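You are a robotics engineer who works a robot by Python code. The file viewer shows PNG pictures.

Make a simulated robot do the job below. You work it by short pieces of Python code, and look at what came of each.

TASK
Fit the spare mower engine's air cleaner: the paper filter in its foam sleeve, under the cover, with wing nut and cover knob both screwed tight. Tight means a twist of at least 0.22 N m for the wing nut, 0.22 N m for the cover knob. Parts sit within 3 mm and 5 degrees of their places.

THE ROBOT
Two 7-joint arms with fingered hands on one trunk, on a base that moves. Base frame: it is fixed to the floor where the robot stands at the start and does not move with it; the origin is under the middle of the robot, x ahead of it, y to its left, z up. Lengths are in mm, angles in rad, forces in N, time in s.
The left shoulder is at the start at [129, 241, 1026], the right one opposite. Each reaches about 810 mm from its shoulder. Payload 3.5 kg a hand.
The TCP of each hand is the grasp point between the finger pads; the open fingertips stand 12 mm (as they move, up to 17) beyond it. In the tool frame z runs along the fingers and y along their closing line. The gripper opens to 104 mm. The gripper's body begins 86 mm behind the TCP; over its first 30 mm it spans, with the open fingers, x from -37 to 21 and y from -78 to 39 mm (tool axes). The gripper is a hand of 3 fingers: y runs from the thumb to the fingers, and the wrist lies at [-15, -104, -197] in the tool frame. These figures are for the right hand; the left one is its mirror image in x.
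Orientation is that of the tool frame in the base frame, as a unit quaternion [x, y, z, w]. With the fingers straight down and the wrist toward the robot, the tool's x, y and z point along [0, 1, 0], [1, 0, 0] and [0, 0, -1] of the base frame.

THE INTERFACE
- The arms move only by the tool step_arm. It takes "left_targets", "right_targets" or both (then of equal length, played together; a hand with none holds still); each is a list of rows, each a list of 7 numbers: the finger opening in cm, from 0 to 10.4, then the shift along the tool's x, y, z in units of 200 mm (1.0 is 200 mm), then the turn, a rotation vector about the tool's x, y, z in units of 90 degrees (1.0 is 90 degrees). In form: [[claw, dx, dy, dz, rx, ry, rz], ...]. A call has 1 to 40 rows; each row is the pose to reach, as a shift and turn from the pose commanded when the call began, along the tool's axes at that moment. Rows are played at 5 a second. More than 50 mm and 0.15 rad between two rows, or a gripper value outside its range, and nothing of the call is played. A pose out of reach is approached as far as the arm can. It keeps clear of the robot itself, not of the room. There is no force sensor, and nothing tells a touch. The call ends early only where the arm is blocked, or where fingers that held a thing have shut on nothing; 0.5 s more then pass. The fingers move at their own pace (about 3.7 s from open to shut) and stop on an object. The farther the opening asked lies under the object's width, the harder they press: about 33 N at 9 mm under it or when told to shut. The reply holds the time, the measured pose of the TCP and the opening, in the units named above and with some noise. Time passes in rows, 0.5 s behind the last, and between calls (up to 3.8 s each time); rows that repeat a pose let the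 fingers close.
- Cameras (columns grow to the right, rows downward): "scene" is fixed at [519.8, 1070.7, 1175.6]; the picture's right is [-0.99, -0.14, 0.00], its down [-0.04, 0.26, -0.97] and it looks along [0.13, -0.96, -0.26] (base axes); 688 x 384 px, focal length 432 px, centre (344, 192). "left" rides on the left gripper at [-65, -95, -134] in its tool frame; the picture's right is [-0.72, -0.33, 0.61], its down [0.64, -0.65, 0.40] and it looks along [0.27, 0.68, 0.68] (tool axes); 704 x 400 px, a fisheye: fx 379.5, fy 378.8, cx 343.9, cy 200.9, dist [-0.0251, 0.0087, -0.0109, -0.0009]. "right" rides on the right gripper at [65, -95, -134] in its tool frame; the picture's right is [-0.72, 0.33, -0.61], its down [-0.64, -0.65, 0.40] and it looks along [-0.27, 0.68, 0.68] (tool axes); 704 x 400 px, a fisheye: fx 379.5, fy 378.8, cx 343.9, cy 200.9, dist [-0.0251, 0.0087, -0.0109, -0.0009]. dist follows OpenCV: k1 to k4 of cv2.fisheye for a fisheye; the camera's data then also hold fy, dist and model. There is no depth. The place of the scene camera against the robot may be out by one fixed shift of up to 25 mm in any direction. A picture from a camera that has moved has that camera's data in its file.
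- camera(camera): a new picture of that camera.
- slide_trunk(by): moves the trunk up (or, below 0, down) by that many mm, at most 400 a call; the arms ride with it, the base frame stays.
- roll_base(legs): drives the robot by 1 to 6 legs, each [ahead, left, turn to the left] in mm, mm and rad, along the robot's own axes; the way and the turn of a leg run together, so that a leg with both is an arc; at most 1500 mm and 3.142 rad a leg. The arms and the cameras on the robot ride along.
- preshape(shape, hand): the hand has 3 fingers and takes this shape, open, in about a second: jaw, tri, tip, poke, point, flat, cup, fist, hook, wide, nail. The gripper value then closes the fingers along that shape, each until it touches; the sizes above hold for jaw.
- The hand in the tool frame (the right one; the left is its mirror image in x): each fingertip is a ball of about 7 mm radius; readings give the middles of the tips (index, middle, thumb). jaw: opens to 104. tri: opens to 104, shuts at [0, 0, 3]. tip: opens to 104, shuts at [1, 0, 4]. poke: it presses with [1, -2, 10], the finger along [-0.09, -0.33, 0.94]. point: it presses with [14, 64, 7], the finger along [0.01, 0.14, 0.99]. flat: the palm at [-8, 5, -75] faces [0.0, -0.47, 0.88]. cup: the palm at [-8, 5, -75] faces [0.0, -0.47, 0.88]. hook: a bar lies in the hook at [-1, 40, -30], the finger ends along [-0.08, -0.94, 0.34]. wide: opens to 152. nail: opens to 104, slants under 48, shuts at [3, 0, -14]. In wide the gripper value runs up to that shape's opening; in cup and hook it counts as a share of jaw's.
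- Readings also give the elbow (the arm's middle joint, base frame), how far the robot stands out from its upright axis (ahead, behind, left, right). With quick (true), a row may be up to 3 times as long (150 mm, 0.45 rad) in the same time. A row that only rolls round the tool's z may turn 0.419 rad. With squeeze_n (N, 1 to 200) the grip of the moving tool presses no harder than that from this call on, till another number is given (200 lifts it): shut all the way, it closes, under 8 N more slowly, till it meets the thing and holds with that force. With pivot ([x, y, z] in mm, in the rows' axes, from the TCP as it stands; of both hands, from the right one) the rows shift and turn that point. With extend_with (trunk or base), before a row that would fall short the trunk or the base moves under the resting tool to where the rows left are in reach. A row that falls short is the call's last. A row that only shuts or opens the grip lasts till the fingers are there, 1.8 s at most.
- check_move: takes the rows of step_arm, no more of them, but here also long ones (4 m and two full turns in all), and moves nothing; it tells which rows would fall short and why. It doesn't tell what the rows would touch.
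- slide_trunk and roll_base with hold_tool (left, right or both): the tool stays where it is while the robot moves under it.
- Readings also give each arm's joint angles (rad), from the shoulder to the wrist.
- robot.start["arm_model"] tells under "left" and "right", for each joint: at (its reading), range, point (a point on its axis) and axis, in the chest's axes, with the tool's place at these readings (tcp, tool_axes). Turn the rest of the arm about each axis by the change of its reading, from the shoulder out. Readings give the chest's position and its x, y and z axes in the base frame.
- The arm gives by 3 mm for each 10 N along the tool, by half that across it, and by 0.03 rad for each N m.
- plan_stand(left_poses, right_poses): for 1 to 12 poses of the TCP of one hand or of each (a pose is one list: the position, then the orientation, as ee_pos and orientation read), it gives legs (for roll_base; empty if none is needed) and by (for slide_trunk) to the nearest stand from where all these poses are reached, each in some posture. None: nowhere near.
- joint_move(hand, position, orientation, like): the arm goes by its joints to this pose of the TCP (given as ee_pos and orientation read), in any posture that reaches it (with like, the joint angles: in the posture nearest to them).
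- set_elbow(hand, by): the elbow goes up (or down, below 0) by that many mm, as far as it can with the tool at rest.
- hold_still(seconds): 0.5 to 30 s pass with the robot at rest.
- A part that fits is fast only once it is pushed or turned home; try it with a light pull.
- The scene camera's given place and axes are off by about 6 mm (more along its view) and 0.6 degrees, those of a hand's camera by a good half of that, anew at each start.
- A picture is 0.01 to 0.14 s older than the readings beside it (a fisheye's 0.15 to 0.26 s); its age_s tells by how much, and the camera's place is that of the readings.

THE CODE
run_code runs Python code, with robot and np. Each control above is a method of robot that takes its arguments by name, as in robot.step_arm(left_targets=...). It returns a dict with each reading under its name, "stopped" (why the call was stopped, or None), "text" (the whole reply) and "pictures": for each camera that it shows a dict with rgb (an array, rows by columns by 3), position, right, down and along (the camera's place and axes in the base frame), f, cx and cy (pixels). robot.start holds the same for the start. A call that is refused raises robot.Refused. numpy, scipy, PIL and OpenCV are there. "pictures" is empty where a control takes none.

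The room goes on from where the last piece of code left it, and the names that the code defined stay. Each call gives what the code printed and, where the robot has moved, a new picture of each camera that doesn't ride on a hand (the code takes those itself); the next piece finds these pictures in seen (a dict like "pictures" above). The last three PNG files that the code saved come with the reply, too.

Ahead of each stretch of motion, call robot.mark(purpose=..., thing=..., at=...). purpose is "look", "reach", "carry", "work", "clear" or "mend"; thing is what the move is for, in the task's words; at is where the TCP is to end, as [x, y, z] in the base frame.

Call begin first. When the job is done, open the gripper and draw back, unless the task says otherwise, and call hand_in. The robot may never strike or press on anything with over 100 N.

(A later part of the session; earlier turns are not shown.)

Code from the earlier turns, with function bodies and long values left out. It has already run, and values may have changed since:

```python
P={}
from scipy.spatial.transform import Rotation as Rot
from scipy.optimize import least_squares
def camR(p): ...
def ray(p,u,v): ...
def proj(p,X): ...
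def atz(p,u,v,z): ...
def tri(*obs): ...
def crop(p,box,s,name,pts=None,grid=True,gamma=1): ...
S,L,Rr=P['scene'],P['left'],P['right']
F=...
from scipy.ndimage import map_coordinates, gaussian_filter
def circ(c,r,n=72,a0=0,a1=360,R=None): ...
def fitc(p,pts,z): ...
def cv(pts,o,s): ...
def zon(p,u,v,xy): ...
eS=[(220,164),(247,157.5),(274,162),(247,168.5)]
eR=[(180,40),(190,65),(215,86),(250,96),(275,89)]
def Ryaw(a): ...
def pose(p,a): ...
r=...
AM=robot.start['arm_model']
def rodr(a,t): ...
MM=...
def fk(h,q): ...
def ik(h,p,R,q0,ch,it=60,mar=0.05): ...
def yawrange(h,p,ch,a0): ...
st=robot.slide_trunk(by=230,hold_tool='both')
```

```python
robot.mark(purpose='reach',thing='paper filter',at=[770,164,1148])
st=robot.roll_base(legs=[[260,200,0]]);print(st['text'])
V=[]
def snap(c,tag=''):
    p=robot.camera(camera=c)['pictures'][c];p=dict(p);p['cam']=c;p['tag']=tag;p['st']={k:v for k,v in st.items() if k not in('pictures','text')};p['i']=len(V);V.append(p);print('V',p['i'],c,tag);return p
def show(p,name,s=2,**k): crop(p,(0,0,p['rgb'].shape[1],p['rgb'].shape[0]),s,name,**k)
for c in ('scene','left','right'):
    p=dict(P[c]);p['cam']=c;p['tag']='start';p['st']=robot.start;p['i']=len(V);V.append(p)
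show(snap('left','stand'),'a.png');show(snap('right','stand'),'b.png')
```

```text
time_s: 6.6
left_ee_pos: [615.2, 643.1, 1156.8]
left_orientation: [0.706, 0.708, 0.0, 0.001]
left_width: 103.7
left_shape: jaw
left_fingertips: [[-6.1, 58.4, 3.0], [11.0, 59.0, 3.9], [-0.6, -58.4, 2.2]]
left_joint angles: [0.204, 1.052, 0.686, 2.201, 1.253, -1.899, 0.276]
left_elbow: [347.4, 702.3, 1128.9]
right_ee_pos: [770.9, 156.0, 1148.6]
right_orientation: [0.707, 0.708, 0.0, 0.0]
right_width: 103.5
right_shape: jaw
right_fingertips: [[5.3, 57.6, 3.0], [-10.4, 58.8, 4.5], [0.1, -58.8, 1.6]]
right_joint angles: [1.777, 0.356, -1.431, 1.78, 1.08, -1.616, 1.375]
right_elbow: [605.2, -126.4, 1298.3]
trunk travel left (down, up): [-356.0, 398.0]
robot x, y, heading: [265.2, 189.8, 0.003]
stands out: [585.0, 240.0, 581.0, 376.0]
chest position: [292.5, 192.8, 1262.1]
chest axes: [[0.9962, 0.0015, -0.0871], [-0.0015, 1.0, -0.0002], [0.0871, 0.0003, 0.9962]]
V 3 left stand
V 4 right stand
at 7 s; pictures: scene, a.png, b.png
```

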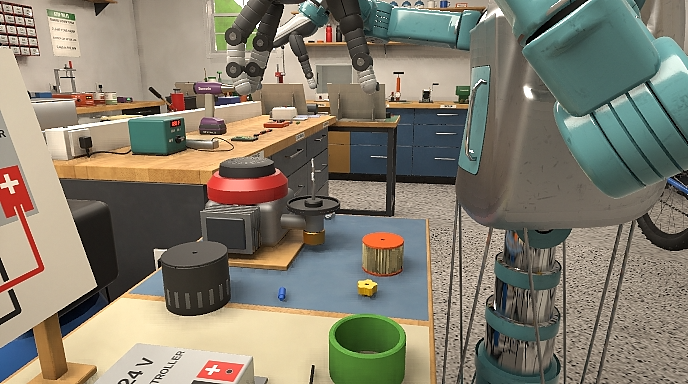

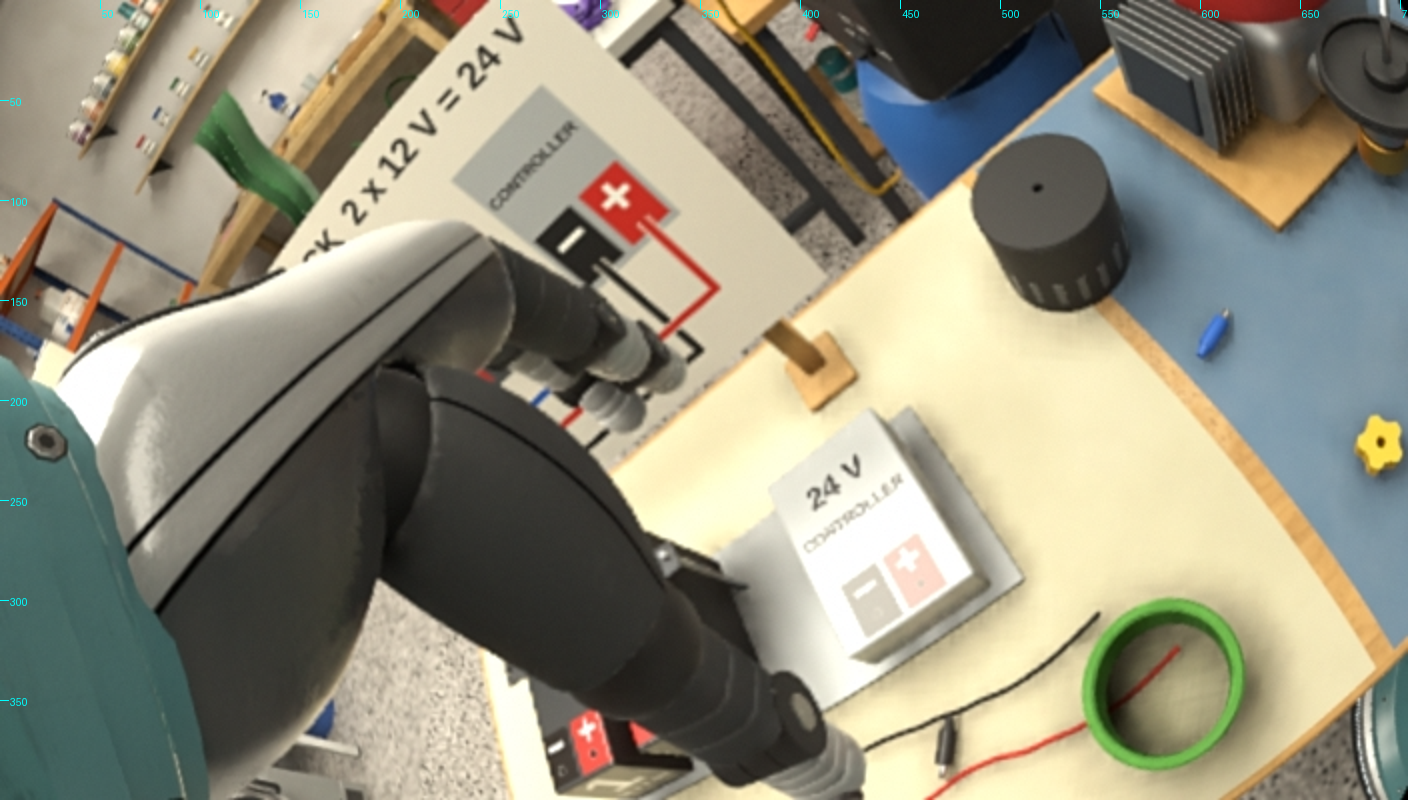

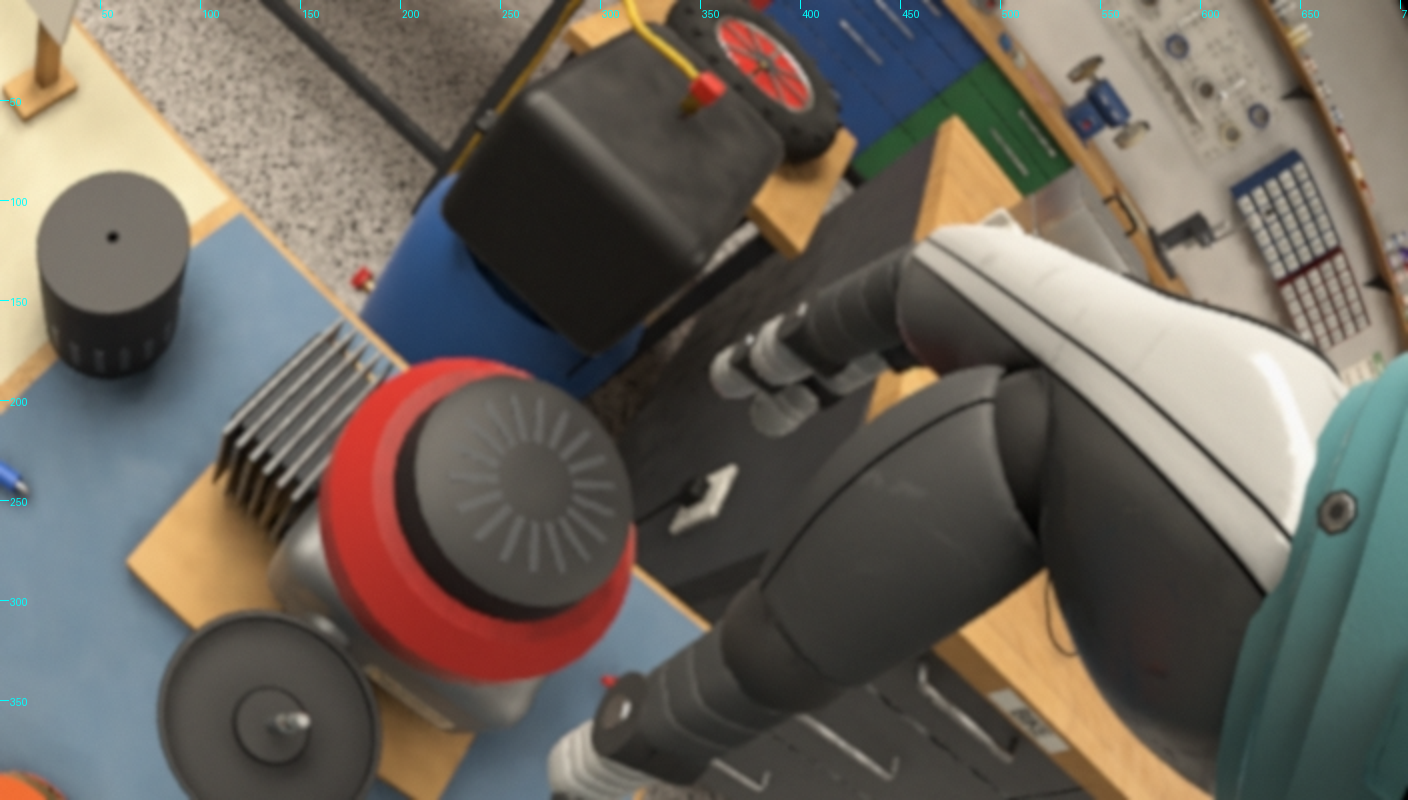

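```python
def meas(h,s=None):
    s=s or st;return np.array(s[h+'_ee_pos'],float),Rot.from_quat(s[h+'_orientation']).as_matrix()
cmd={h:[*meas(h),104.] for h in('left','right')}
def yawof(R): return np.degrees(np.arctan2(R[1,1],R[0,1]))
def path(h,wps,step=35,ang=0.13):
    # wps: (pos,R or yaw or None,width or None[,step]) ; returns dense poses
    p,R,w=cmd[h];out=[]
    for wp in wps:
        p2=p if wp[0] is None else np.array(wp[0],float)
        R2=R if wp[1] is None else (Ryaw(wp[1]) if np.isscalar(wp[1]) else wp[1])
        w2=w if wp[2] is None else wp[2];s=wp[3] if len(wp)>3 else step
        rv=Rot.from_matrix(R.T@R2).as_rotvec()
        n=int(max(1,np.ceil(np.linalg.norm(p2-p)/s-1e-6),np.ceil(np.linalg.norm(rv)/ang-1e-6)))
        for i in range(1,n+1): out.append((p+(p2-p)*i/n,R@Rot.from_rotvec(rv*i/n).as_matrix(),w2))
        p,R,w=p2,R2,w2
    return out
def rows(h,ps):
    p,R,w=cmd[h];out=[];prev=np.zeros(3)
    for p2,R2,w2 in ps:
        rv=Rot.from_matrix(R.T@R2).as_rotvec();n=np.linalg.norm(rv)
        if n>1e-6:
            alt=rv*(n-2*np.pi)/n
            if np.linalg.norm(alt-prev)<np.linalg.norm(rv-prev): rv=alt
        prev=rv
        out.append([float(x) for x in (w2/10,*(R.T@(p2-p)/200),*(rv/(np.pi/2)))])
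    return out
def rep(h):
    p,R=meas(h);c=cmd[h]
    print(h,'t',st['time_s'],'pos',p,'yaw %.1f'%yawof(R),'err',p-c[0],'rot err deg',np.degrees(Rot.from_matrix(R@c[1].T).as_rotvec()),'w',st[h+'_width'],'stopped',st['stopped'])
    print('   tips',st[h+'_fingertips'],'q',st[h+'_joint angles'],'elbow',st[h+'_elbow'],'chest',st['chest position'])
def play(left=None,right=None,check=False,**kw):
    global st
    d={h:ps for h,ps in(('left',left),('right',right)) if ps};n=max(map(len,d.values()))
    d={h:ps+[ps[-1]]*(n-len(ps)) for h,ps in d.items()}
    a={h+'_targets':rows(h,ps) for h,ps in d.items()}
    if check:
        r=robot.check_move(**a);print(n,'rows:',r['text']);return r
    st=robot.step_arm(**a,**kw)
    for h,ps in d.items(): cmd[h]=list(ps[-1]);rep(h)
    extra=[l for l in st['text'].split('\n') if not l.startswith(('left_','right_','time_s','trunk tr','robot x','stands out','chest '))]
    if extra: print(extra)
    return st
ps=path('right',[([630,225,1090],55,104),([557,264,950],90,104)])
r=play(right=ps,check=True);print(r.keys())
play(right=path('right',[([630,225,1090],55,104),([557,264,950],90,104),([557,264,845],90,104),([557,264,1070],90,104),([709,186,1070],90,104),([709,186,945],90,104)],step=48,ang=.149),check=True);
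```

```text
13 rows: every row is in reach
right fingertips at the last pose, as now bent (base frame): [[550.0, 323.0, 947.0], [567.0, 324.0, 946.0], [556.0, 206.0, 948.0]]
dict_keys(['stopped', 'text', 'every row is in reach', 'right fingertips at the last pose, as now bent (base frame)', 'pictures'])
27 rows: every row is in reach
right fingertips at the last pose, as now bent (base frame): [[702.0, 245.0, 942.0], [719.0, 246.0, 941.0], [708.0, 128.0, 943.0]]
at 7 s; pictures: scene
```

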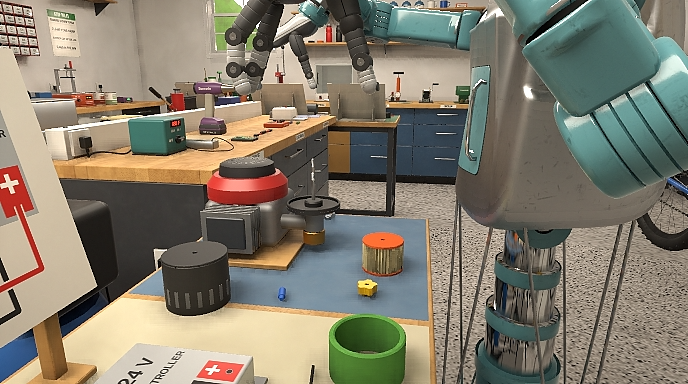

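```python
robot.mark(purpose='reach',thing='paper filter',at=[557,264,930])
play(right=path('right',[([630,225,1090],55,104),([557,264,930],90,104)]))
show(snap('right','over filter'),'a.png');snap('left','stand2');show(snap('scene'),'b.png')
```

```text
right t 9.8 pos [557.4 263.  931.3] yaw 90.1 err [ 0.4 -1.   1.3] rot err deg [-0.    -0.115  0.115] w 103.5 stopped None
   tips [[5.3, 57.6, 3.0], [-10.4, 58.8, 4.5], [0.1, -58.8, 1.6]] q [1.346, 0.326, -1.735, 2.021, 1.051, -0.831, 0.225] elbow [592.6, -117.4, 1162.8] chest [292.4, 192.8, 1262.6]
["right joints allow a turn about the tool's z of: [0.349, -3.142]"]
V 5 right over filter
V 6 left stand2
V 7 scene
at 10 s; pictures: scene, a.png, b.png
```

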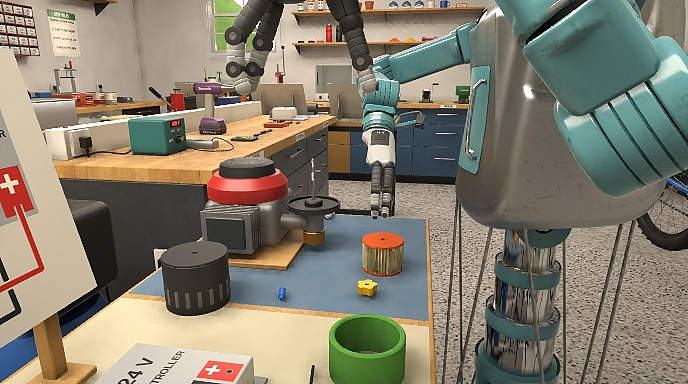

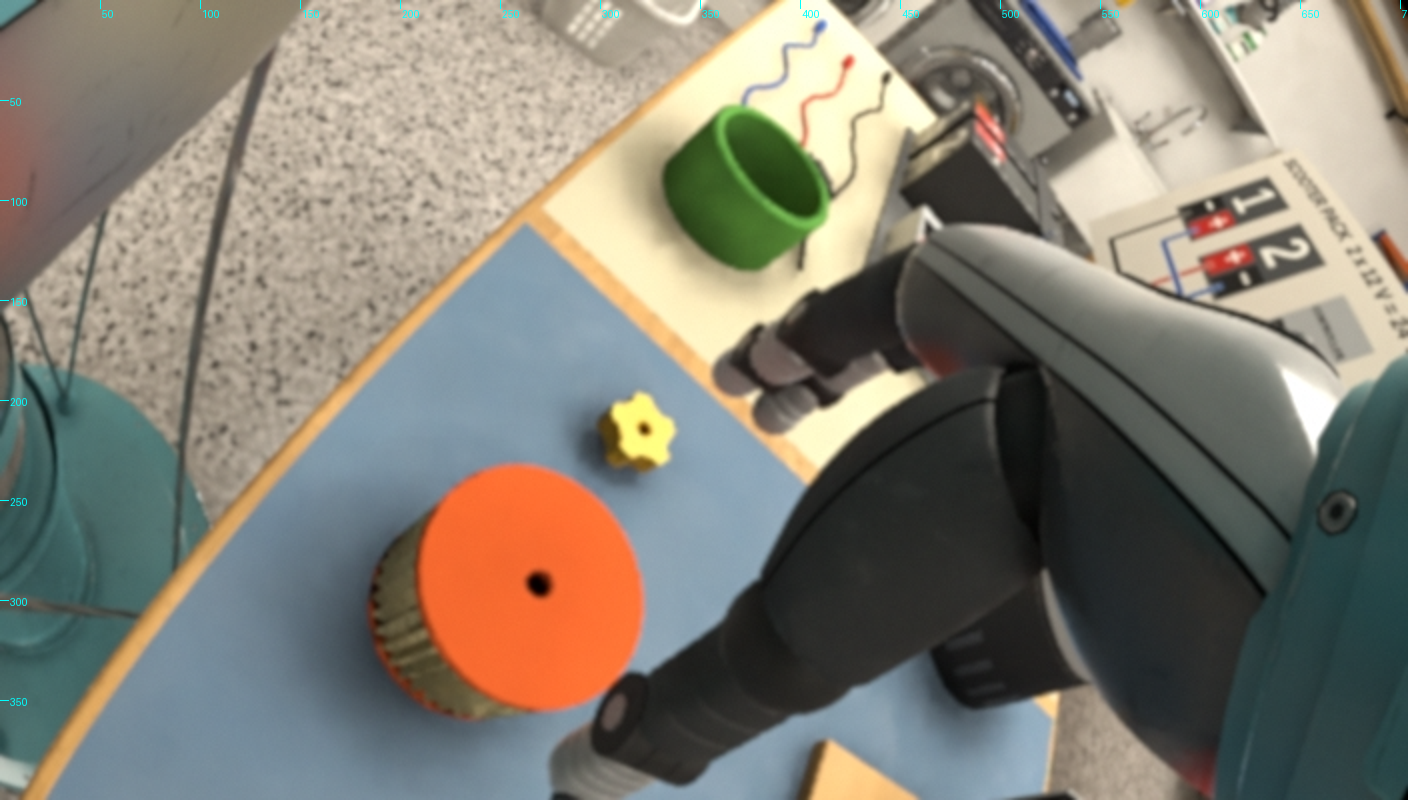

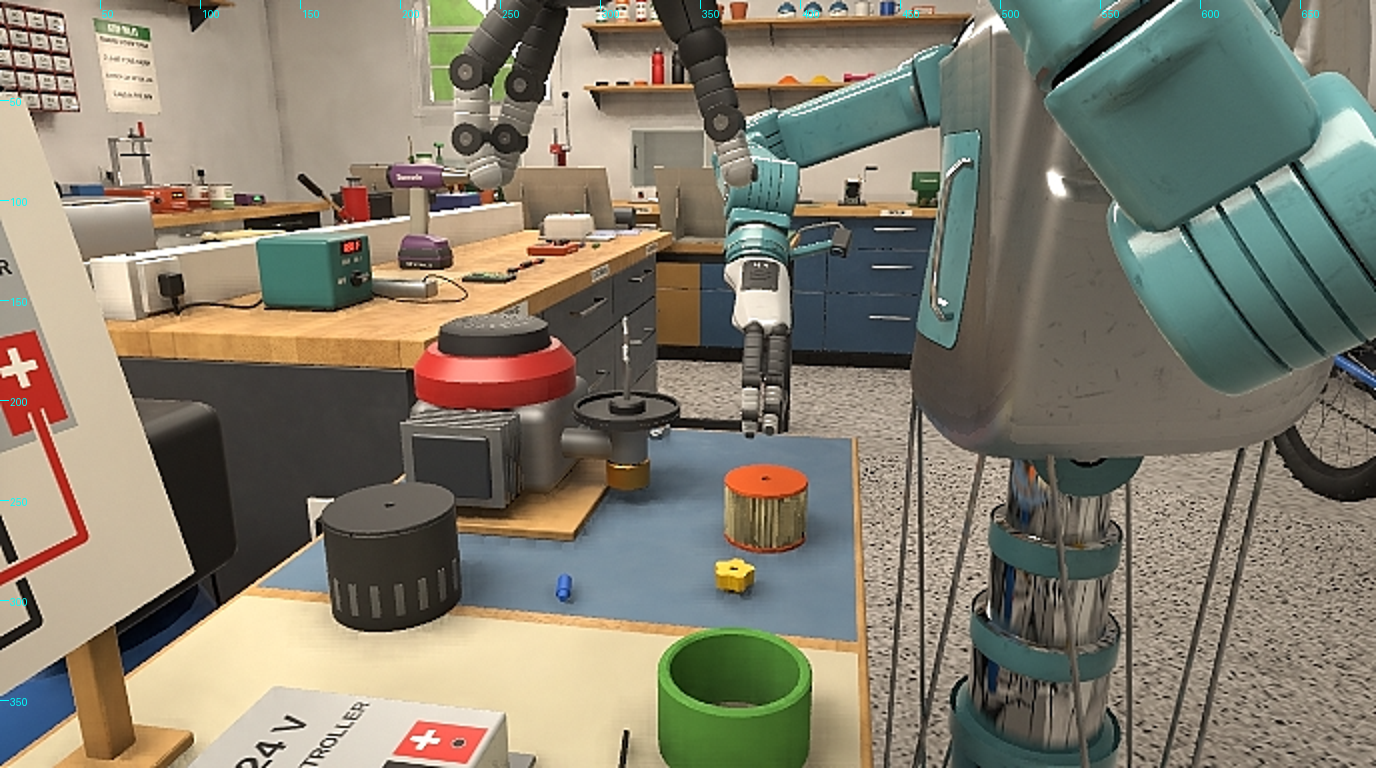

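```python
MO={c:np.zeros(6) for c in('scene','left','right')};DV={}
def cal(p,mo=None,dv=None):
    m=(mo or MO)[p['cam']]+((DV if dv is None else dv).get(p['i'],0));R=camR(p);u,_,vt=np.linalg.svd(R);R=u@vt
    q=dict(p);q['position']=np.array(p['position'])+R@m[3:];R=R@Rot.from_rotvec(m[:3]).as_matrix();q['right'],q['down'],q['along']=R.T;return q
def rays(p,uv):
    uv=np.atleast_2d(uv)
    if p.get('model')=='fisheye':
        x=(uv[:,0]-p['cx'])/p['f'];y=(uv[:,1]-p['cy'])/p['fy'];td=np.hypot(x,y);t=td;k=p['dist']
        for i in range(8): t=td/(1+k[0]*t**2+k[1]*t**4+k[2]*t**6+k[3]*t**8)
        d=np.c_[x/td*np.sin(t),y/td*np.sin(t),np.cos(t)]
    else: d=np.c_[(uv[:,0]-p['cx'])/p['f'],(uv[:,1]-p['cy'])/p['f'],np.ones(len(uv))]
    return d/np.linalg.norm(d,axis=1)[:,None]
def blob(p,u,v,r):
    g=p['rgb'].astype(float).sum(2)
    for _ in range(3):
        yy,xx=np.mgrid[-r:r+.01:.25,-r:r+.01:.25];a=map_coordinates(g,[v+yy-.5,u+xx-.5],order=1);m=np.hypot(xx,yy)<=r
        bg=np.median(a[m&(np.hypot(xx,yy)>r*.8)]);w=np.clip((bg-a)/(bg-a[m].min())-.25,0,.35)*m
        u+=(w*xx).sum()/w.sum();v+=(w*yy).sum()/w.sum()
    return u,v
def edges(p,c,r,a0=0,a1=360,n=48,w=3,R=None,thr=6,fn=None,sign=0):
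    q=cal(p);A=proj(q,circ(c,r,n,a0,a1,R));T=proj(q,circ(c,r,n,a0+.5,a1+.5,R))-A;O=proj(q,circ(c,r+1,n,a0,a1,R))-A
    N=np.c_[T[:,1],-T[:,0]];N/=np.linalg.norm(N,axis=1)[:,None];N*=np.sign((N*O).sum(1))[:,None]
    im=p['rgb'].astype(float);im=im if fn is None else fn(im)[...,None];im=gaussian_filter(im,(.6,.6,0));H,W=im.shape[:2];s=np.arange(-w,w+.01,.125);out=[]
    for a,nn in zip(A,N):
        if not(w+1<a[0]<W-w-1 and w+1<a[1]<H-w-1): continue
        def prof(s): return np.array([map_coordinates(im[...,k],[a[1]+s*nn[1]-.5,a[0]+s*nn[0]-.5],order=1) for k in range(im.shape[2])])
        d=prof(s+.5)-prof(s-.5);g=np.linalg.norm(d,axis=0) if sign==0 else sign*d.sum(0);k=g.argmax()
        if 1<k<len(s)-2 and g[k]>thr: out.append(a+s[k]*nn)
    return np.array(out)
def cres(q,d,c,r,R=None):
    # pixel-ish distance of camera rays d to circle
    D=d@camR(q).T;o=np.array(q['position'])-c
    if R is not None: D=D@R;o=R.T@o
    X=o+D*(-o[2]/D[:,2])[:,None];rr=np.hypot(X[:,0],X[:,1]);Y=X*(r/rr)[:,None];T=np.c_[-Y[:,1],Y[:,0],0*rr]
    n=np.cross(Y-o,T);n/=np.linalg.norm(n,axis=1)[:,None];return (n*D).sum(1)*q['f']
PT={'filt':[557,264.5,862],'knob':[576,378,823],'studbase':[709,186,915],'studtop':[708,185,1007],'nut':[715,-19,812],'woodA':[740,303,812],'woodB':[735,67,811],'cover':[859,436,888],'sleeve':[559,579,856],'base':[709,186,909],'matc':[490,450,803]}
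PT={k:np.array(v,float) for k,v in PT.items()};RAD={'filt':40.3,'cover':53.5,'sleeve':48.,'sleeve_i':41.,'base':56.7}
OP=[];OC={}
for k,o in F.items():
    if k in PT:
        for p,u,v in o:
            i=0 if p is S else 1 if p is L else 2
            if k in('filt','knob','cover'): u,v=blob(V[i],u,v,4.5 if k=='filt' else 3.5)
            OP.append((i,k,u,v,.5 if k in('filt','knob','cover','nut') else 1))
for i,k,u,v,r in[(3,'cover',518.5,94,4.5),(3,'knob',690.5,221,4.5),(4,'cover',56.3,118.5,5),(5,'filt',269.5,292,10),(5,'knob',322.3,214.5,6)]:
    OP.append((i,k,*blob(V[i],u,v,r),.5))
crop(V[4],(55,270,200,400),8,'a.png');crop(V[3],(600,0,704,125),8,'b.png');crop(V[5],(240,40,430,250),5,'c.png')
for o in OP: print(o[:2],np.round(o[2:4],1),proj(V[o[0]],PT[o[1]])[0]-o[2:4])
```

```text
(0, 'filt') [382.8 239.5] [-1.731  0.748]
(1, 'filt') [530.1 129.7] [ 1.398 -0.289]
(2, 'filt') [ 23.9 138.3] [-0.824 -0.59 ]
(0, 'knob') [366.9 284.3] [-0.659 -0.514]
(1, 'knob') [472.9 185.5] [0.982 1.229]
(0, 'studbase') [313.6 200.4] [-0.113  0.418]
(1, 'studbase') [490.   27.3] [1.619 0.358]
(2, 'studbase') [150.2  85.2] [-0.194 -0.554]
(0, 'studtop') [312.6 158.3] [0.656 0.705]
(2, 'studtop') [171.   34.5] [ 1.537 -1.455]
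(0, 'nut') [328.  216.2] [-0.423  0.373]
(1, 'nut') [579.3   5.7] [ 0.927 -0.197]
(2, 'nut') [238.3 218.6] [-0.595 -0.761]
(0, 'woodA') [286.7 266. ] [0.351 0.298]
(1, 'woodA') [455.  103.5] [0.965 0.144]
(2, 'woodA') [99 73] [ 0.167 -0.47 ]
(1, 'woodB') [545.7  26.3] [0.368 0.039]
(2, 'woodB') [200.5 172.5] [ 0.426 -0.782]
(0, 'cover') [194.6 252.7] [1.195 1.029]
(1, 'cover') [352.1  98.2] [ 0.262 -0.214]
(3, 'cover') [518.8  94.1] [-1.139 -1.144]
(3, 'knob') [690.4 221.1] [2.001 1.586]
(4, 'cover') [ 56.4 118.6] [-1.621 -0.822]
(5, 'filt') [269.6 292.1] [-3.131  9.593]
(5, 'knob') [322.2 214.5] [-1.939  3.97 ]
at 10 s; pictures: a.png, b.png, c.png
```

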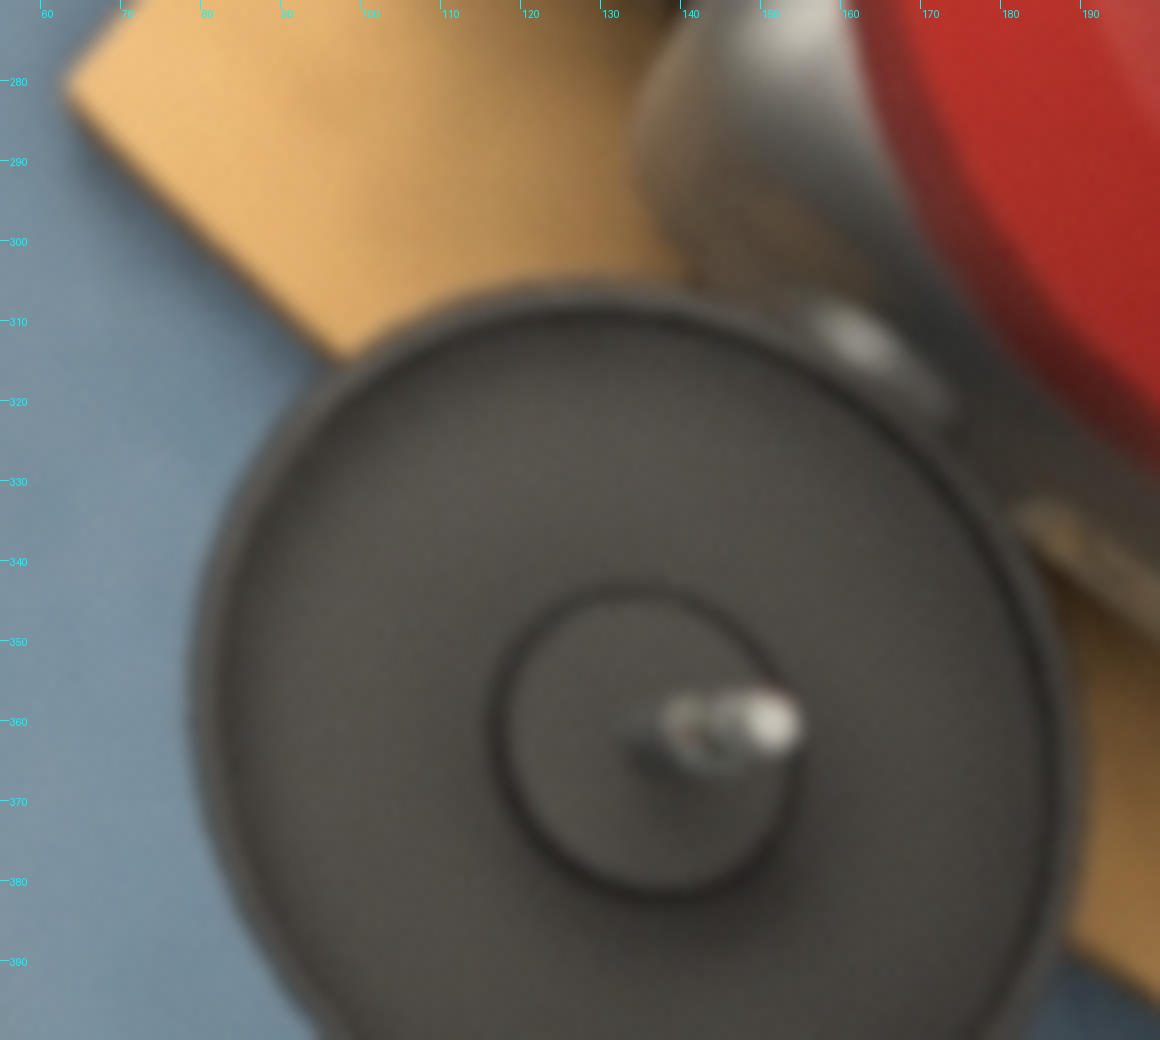

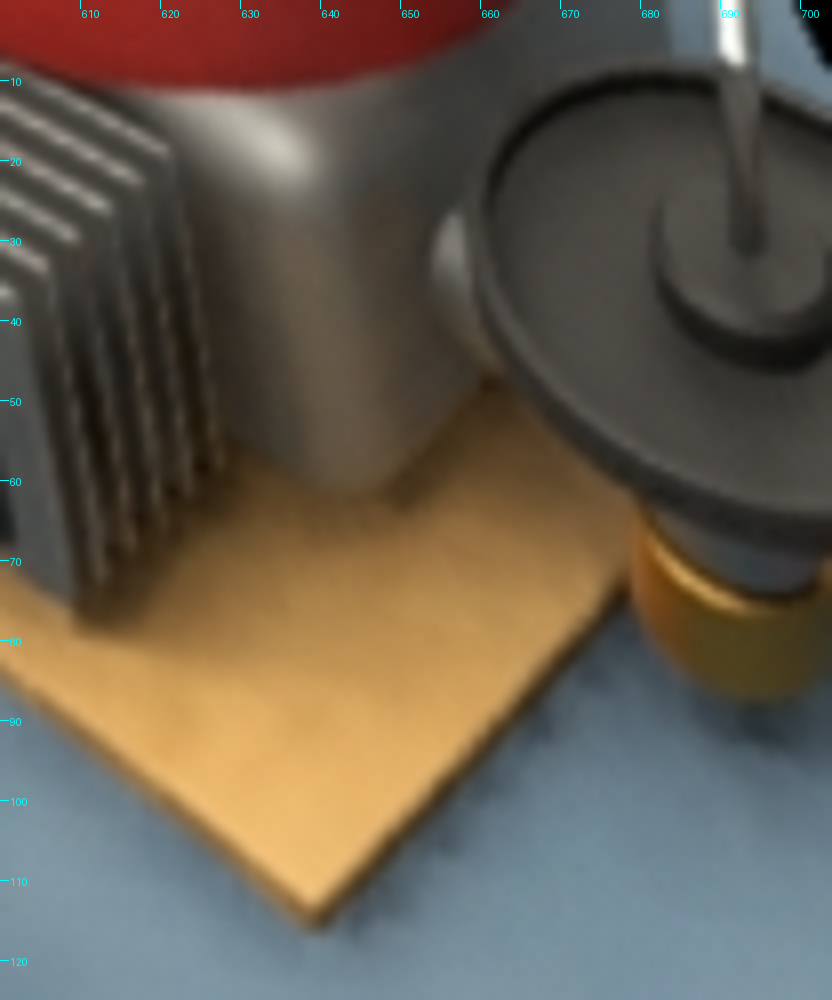

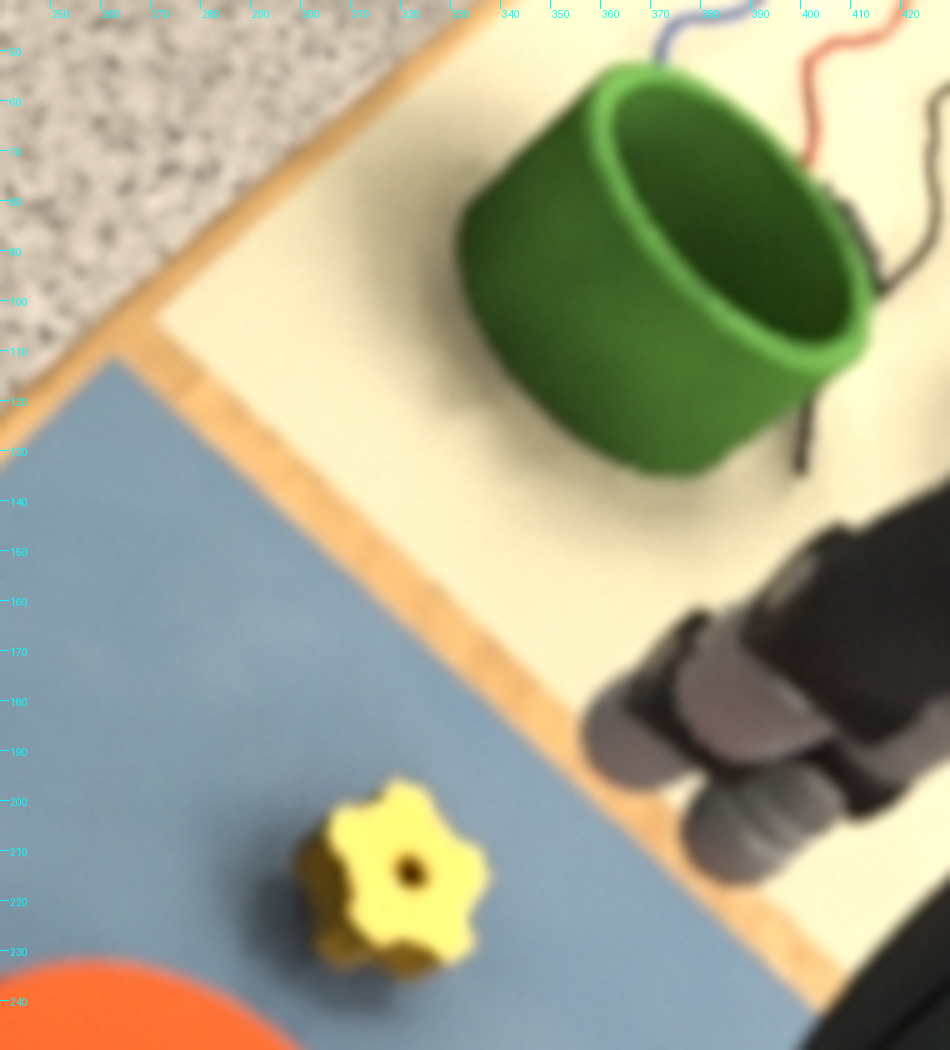

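```python
OP+=[(4,'woodA',63,280.7,1),(4,'studbase',135.8,362.5,.5),(4,'studtop',151.4,360.2,.5),(3,'woodA',639.3,114.2,1),(3,'studbase',693.6,30,1),(5,'woodA',414,370,1.5),(5,'matc',263,110.5,1),(1,'matc',475.5,270.5,1),(3,'matc',696.5,325,1.5)]
CEN={'sleeve_i':'sleeve'};TIE=[('studbase','studtop',.3),('studbase','base',.3)];OT=[]
def solve(verbose=True):
    global MO,DV
    pk=list(PT);rk=list(RAD);vs=sorted({o[0] for o in OP}|{k[0] for k in OC});hv=[i for i in vs if V[i]['cam']!='scene']
    x0=np.r_[np.concatenate([MO[c] for c in MO]),np.concatenate([DV.get(i,np.zeros(6)) for i in hv]),np.concatenate([PT[k] for k in pk]),[RAD[k] for k in rk]]
    RY={k:rays(V[k[0]],e) for k,e in OC.items() if len(e)}
    def un(x):
        mo={c:x[6*j:6*j+6] for j,c in enumerate(MO)};n=18;dv={i:x[n+6*j:n+6*j+6] for j,i in enumerate(hv)};n+=6*len(hv)
        pt={k:x[n+3*j:n+3*j+3] for j,k in enumerate(pk)};n+=3*len(pk);return mo,dv,pt,dict(zip(rk,x[n:]))
    def f(x,pr=False):
        mo,dv,pt,rad=un(x);Q={i:cal(V[i],mo,dv) for i in vs};r=[]
        for i,k,u,v,s in OP:
            e=proj(Q[i],pt[k])[0]-(u,v);r.append(e/s)
            if pr and np.abs(e/s).max()>1.3: print('  pt',i,k,e)
        for (i,k),d in RY.items():
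            e=cres(Q[i],d,pt[CEN.get(k,k)],rad[k]);r.append(e/1.2)
            if pr: print('  c',i,k,len(e),'mean %.2f sd %.2f'%(e.mean(),e.std()),end=';')
        for i,X,u,v,s in OT:
            e=proj(cal(V[i],mo,{}),X)[0]-(u,v);r.append(e/s)
            if pr: print('  tip',i,e)
        for c in mo: r.append(mo[c]/(np.r_[[.012]*3,[15]*3] if c=='scene' else np.r_[[.006]*3,[3.5]*3]))
        for i in hv: r.append(dv[i]/(np.r_[[.0015]*3,[.4]*3]*(2 if i<3 else 1)))
        for a,b,s in TIE: r.append((pt[a]-pt[b])[:2]/s)
        r.append((x-x0)[18+6*len(hv):]/300)
        return np.concatenate(r)
    s=least_squares(f,x0,loss='soft_l1',x_scale='jac');MO,DV,pt,rad=un(s.x);PT.update(pt);RAD.update(rad)
    sd=un(np.sqrt(np.diag(np.linalg.inv(s.jac.T@s.jac))))
    if verbose:
        f(s.x,True);print()
        for c in MO: print(c,np.degrees(MO[c][:3]),MO[c][3:],'+-',sd[0][c][3:])
        for k in PT: print(k,PT[k].round(1),'+-',sd[2][k].round(1))
        print({k:round(v,2) for k,v in RAD.items()})
solve(False)
for it in range(2):
    for i in (0,1,2,5): OC[i,'filt']=edges(V[i],PT['filt'],RAD['filt'],w=3)
    for i in (1,3,4): OC[i,'cover']=edges(V[i],PT['cover'],RAD['cover'],w=2.5)
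    for i in (0,1,3,5):
        OC[i,'sleeve']=edges(V[i],PT['sleeve'],RAD['sleeve'],w=2.5);OC[i,'sleeve_i']=edges(V[i],PT['sleeve'],RAD['sleeve_i'],w=3,sign=1)
    solve(it==1)
p,R=meas('right',V[5]['st']);print(proj(cal(V[5]),p+np.array(V[5]['st']['right_fingertips'])@R.T))
crop(V[5],(170,40,430,370),4,'a.png',np.vstack([e for k,e in OC.items() if k[0]==5]))
crop(V[3],(470,50,704,400),4,'b.png',np.vstack([e for k,e in OC.items() if k[0]==3]))
```

```text
c 0 filt 48 mean 0.33 sd 0.55;  c 1 filt 48 mean 0.12 sd 0.33;  c 2 filt 37 mean -0.01 sd 0.27;  c 5 filt 47 mean -0.10 sd 0.43;  c 1 cover 47 mean 0.24 sd 0.74;  c 3 cover 42 mean -0.04 sd 0.42;  c 4 cover 47 mean -0.03 sd 0.48;  c 0 sleeve 41 mean -0.55 sd 1.29;  c 0 sleeve_i 45 mean 0.03 sd 1.27;  c 1 sleeve 45 mean -0.10 sd 0.82;  c 1 sleeve_i 43 mean 0.46 sd 1.09;  c 3 sleeve 48 mean 0.17 sd 0.59;  c 3 sleeve_i 46 mean -0.15 sd 0.56;  c 5 sleeve 35 mean -0.34 sd 1.48;  c 5 sleeve_i 41 mean 0.32 sd 1.03;
scene [ 0.019  0.127 -0.202] [-3.007  8.457 13.938] +- [3.479 4.26  4.29 ]
left [-0.179  0.191  0.218] [-2.839  2.211 -0.961] +- [2.632 2.472 2.429]
right [-0.312 -0.136  0.199] [-2.889  1.45  -2.097] +- [2.336 1.806 2.243]
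filt [555.2 267.7 857.4] +- [1.1 1.2 3.5]
knob [576.2 380.1 817.8] +- [1.3 1.6 3.6]
studbase [707.  189.6 910.8] +- [1.2 1.  3.8]
studtop [ 707.   189.5 1000.1] +- [1.1 1.  3.6]
nut [713.4 -18.6 805.5] +- [1.7 1.4 4.2]
woodA [738.  308.1 808.1] +- [1.7 1.6 3.9]
woodB [730.2  69.  807.9] +- [3.5 1.8 5.5]
cover [857.  437.5 882.3] +- [1.9 1.9 3.7]
sleeve [559.  582.4 853.2] +- [1.7 2.1 3.4]
base [707.  189.6 909. ] +- [  1.2   1.  300. ]
matc [474.3 451.7 798.3] +- [1.8 2.2 3.9]
{'filt': np.float64(39.98), 'cover': np.float64(51.93), 'sleeve': np.float64(47.44), 'sleeve_i': np.float64(40.97), 'base': np.float64(56.7)}
[[365.019 185.874]
 [382.86  203.018]
 [291.231 380.325]]
at 10 s; pictures: a.png, b.png
```

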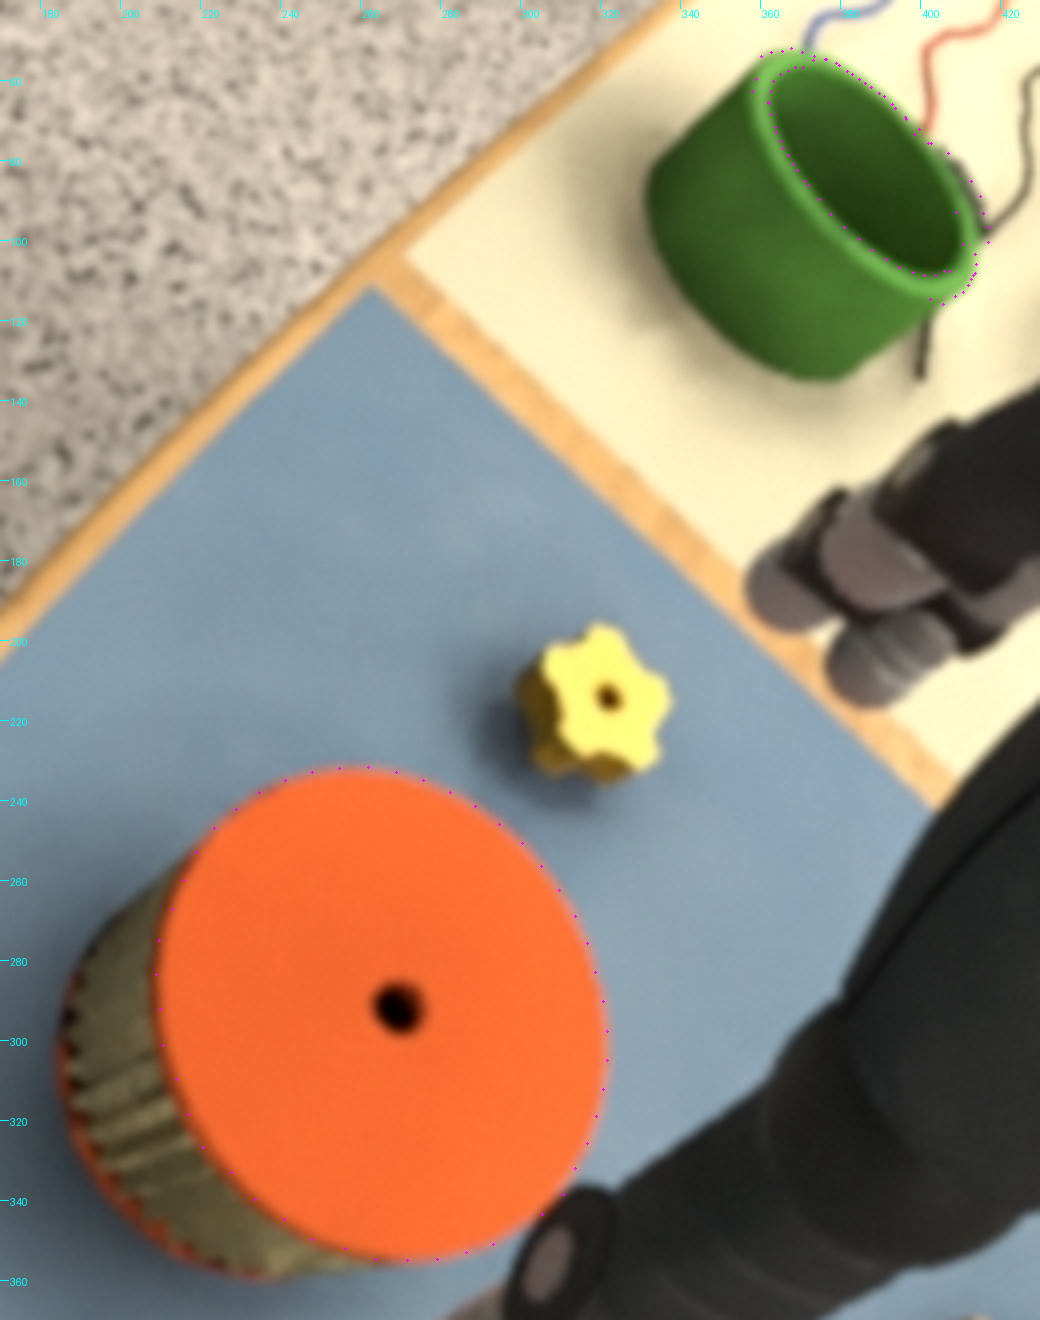

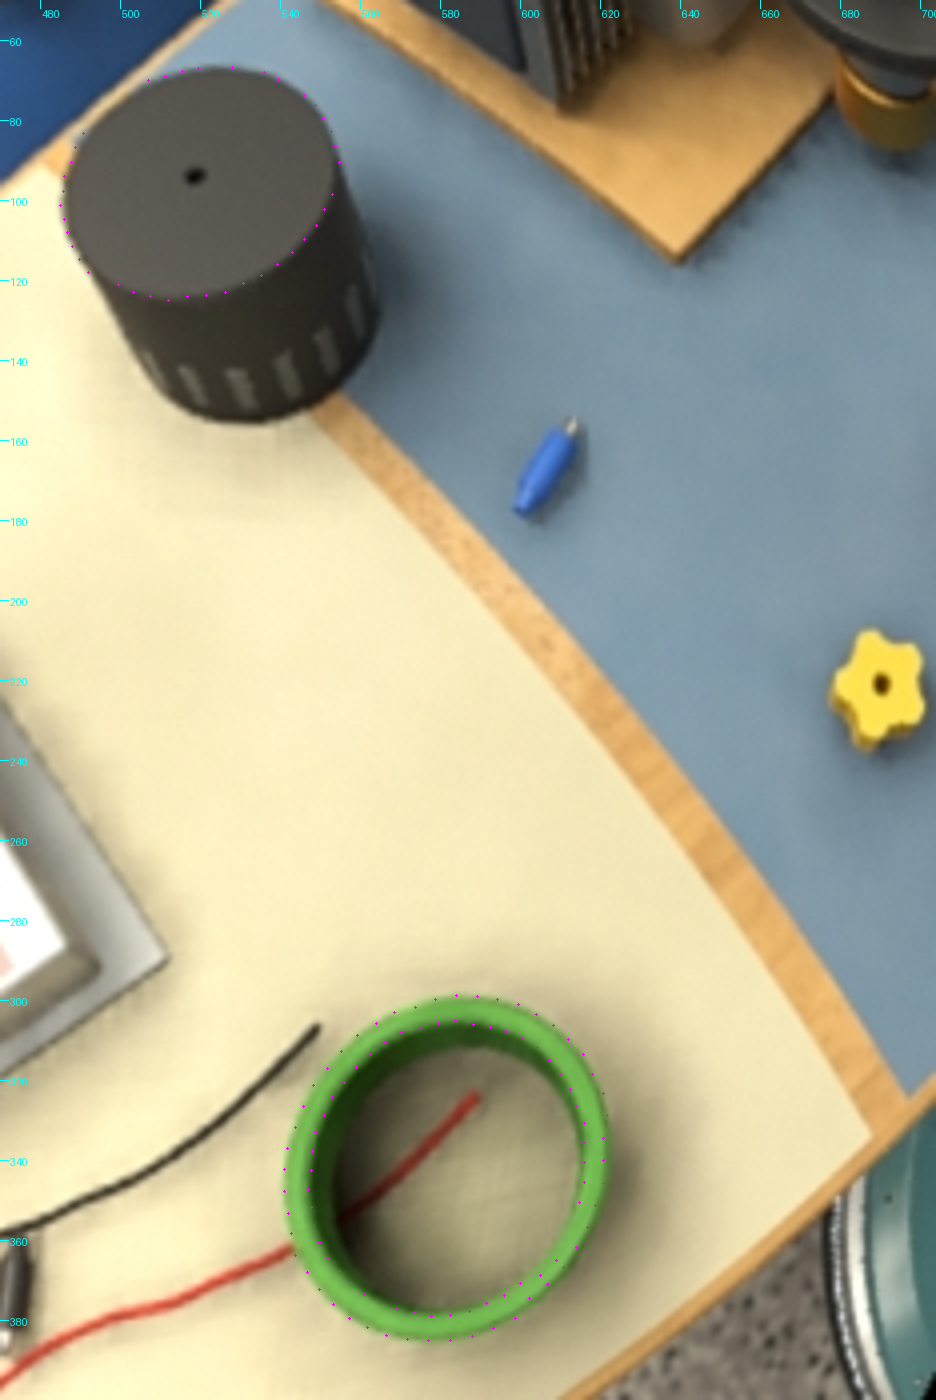

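```python
p,R=meas('right',V[5]['st']);T=p+np.array(V[5]['st']['right_fingertips'])@R.T
OT+=[(5,T[0],367.5,186.8,1.5),(5,T[1],387.7,205.8,1.5)]
solve(False);print({k:v.round(1) for k,v in PT.items()},MO)
x,y,z=PT['filt']
robot.mark(purpose='reach',thing='paper filter',at=[x-1.5,y,z-15])
play(right=path('right',[([x-1.5,y+.5,z+25],90,100),([x-1.5,y+.5,z-16],90,100,22),(None,None,70),(None,None,70)]),squeeze_n=15)
show(snap('right','filter gripped'),'a.png');crop(snap('scene'),(290,130,450,290),6,'b.png')
```

```text
{'filt': array([554.7, 268.1, 855.4]), 'knob': array([575.5, 380.8, 815.7]), 'studbase': array([707. , 190.3, 908.6]), 'studtop': array([707. , 190.2, 998.1]), 'nut': array([713.3, -18.1, 803.4]), 'woodA': array([737.7, 308.9, 805.9]), 'woodB': array([729.9,  69.6, 805.9]), 'cover': array([856.7, 438.6, 880.1]), 'sleeve': array([558. , 583.2, 851.1]), 'base': array([707. , 190.3, 909. ]), 'matc': array([473.4, 452.3, 796.2])} {'scene': array([ 0.   ,  0.001, -0.005, -1.815, 10.438, 12.656]), 'left': array([-0.005,  0.003,  0.003, -2.049,  3.578, -0.5  ]), 'right': array([-0.005, -0.003,  0.002, -4.339,  1.34 , -1.088])}
right t 12.3 pos [550.7 269.6 839.4] yaw 90.1 err [-2.461  0.967 -0.035] rot err deg [-0.115  0.     0.115] w 69.9 stopped None
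   tips [[6.5, 42.0, 4.3], [-11.3, 42.0, 4.9], [0.2, -42.0, 3.5]] q [1.18, 0.276, -1.845, 1.831, 0.892, -0.693, 0.185] elbow [576.1, -109.8, 1117.6] chest [292.5, 192.9, 1262.2]
["right joints allow a turn about the tool's z of: [1.047, -2.269]"]
V 8 right filter gripped
V 9 scene
at 12 s; pictures: scene, a.png, b.png
```

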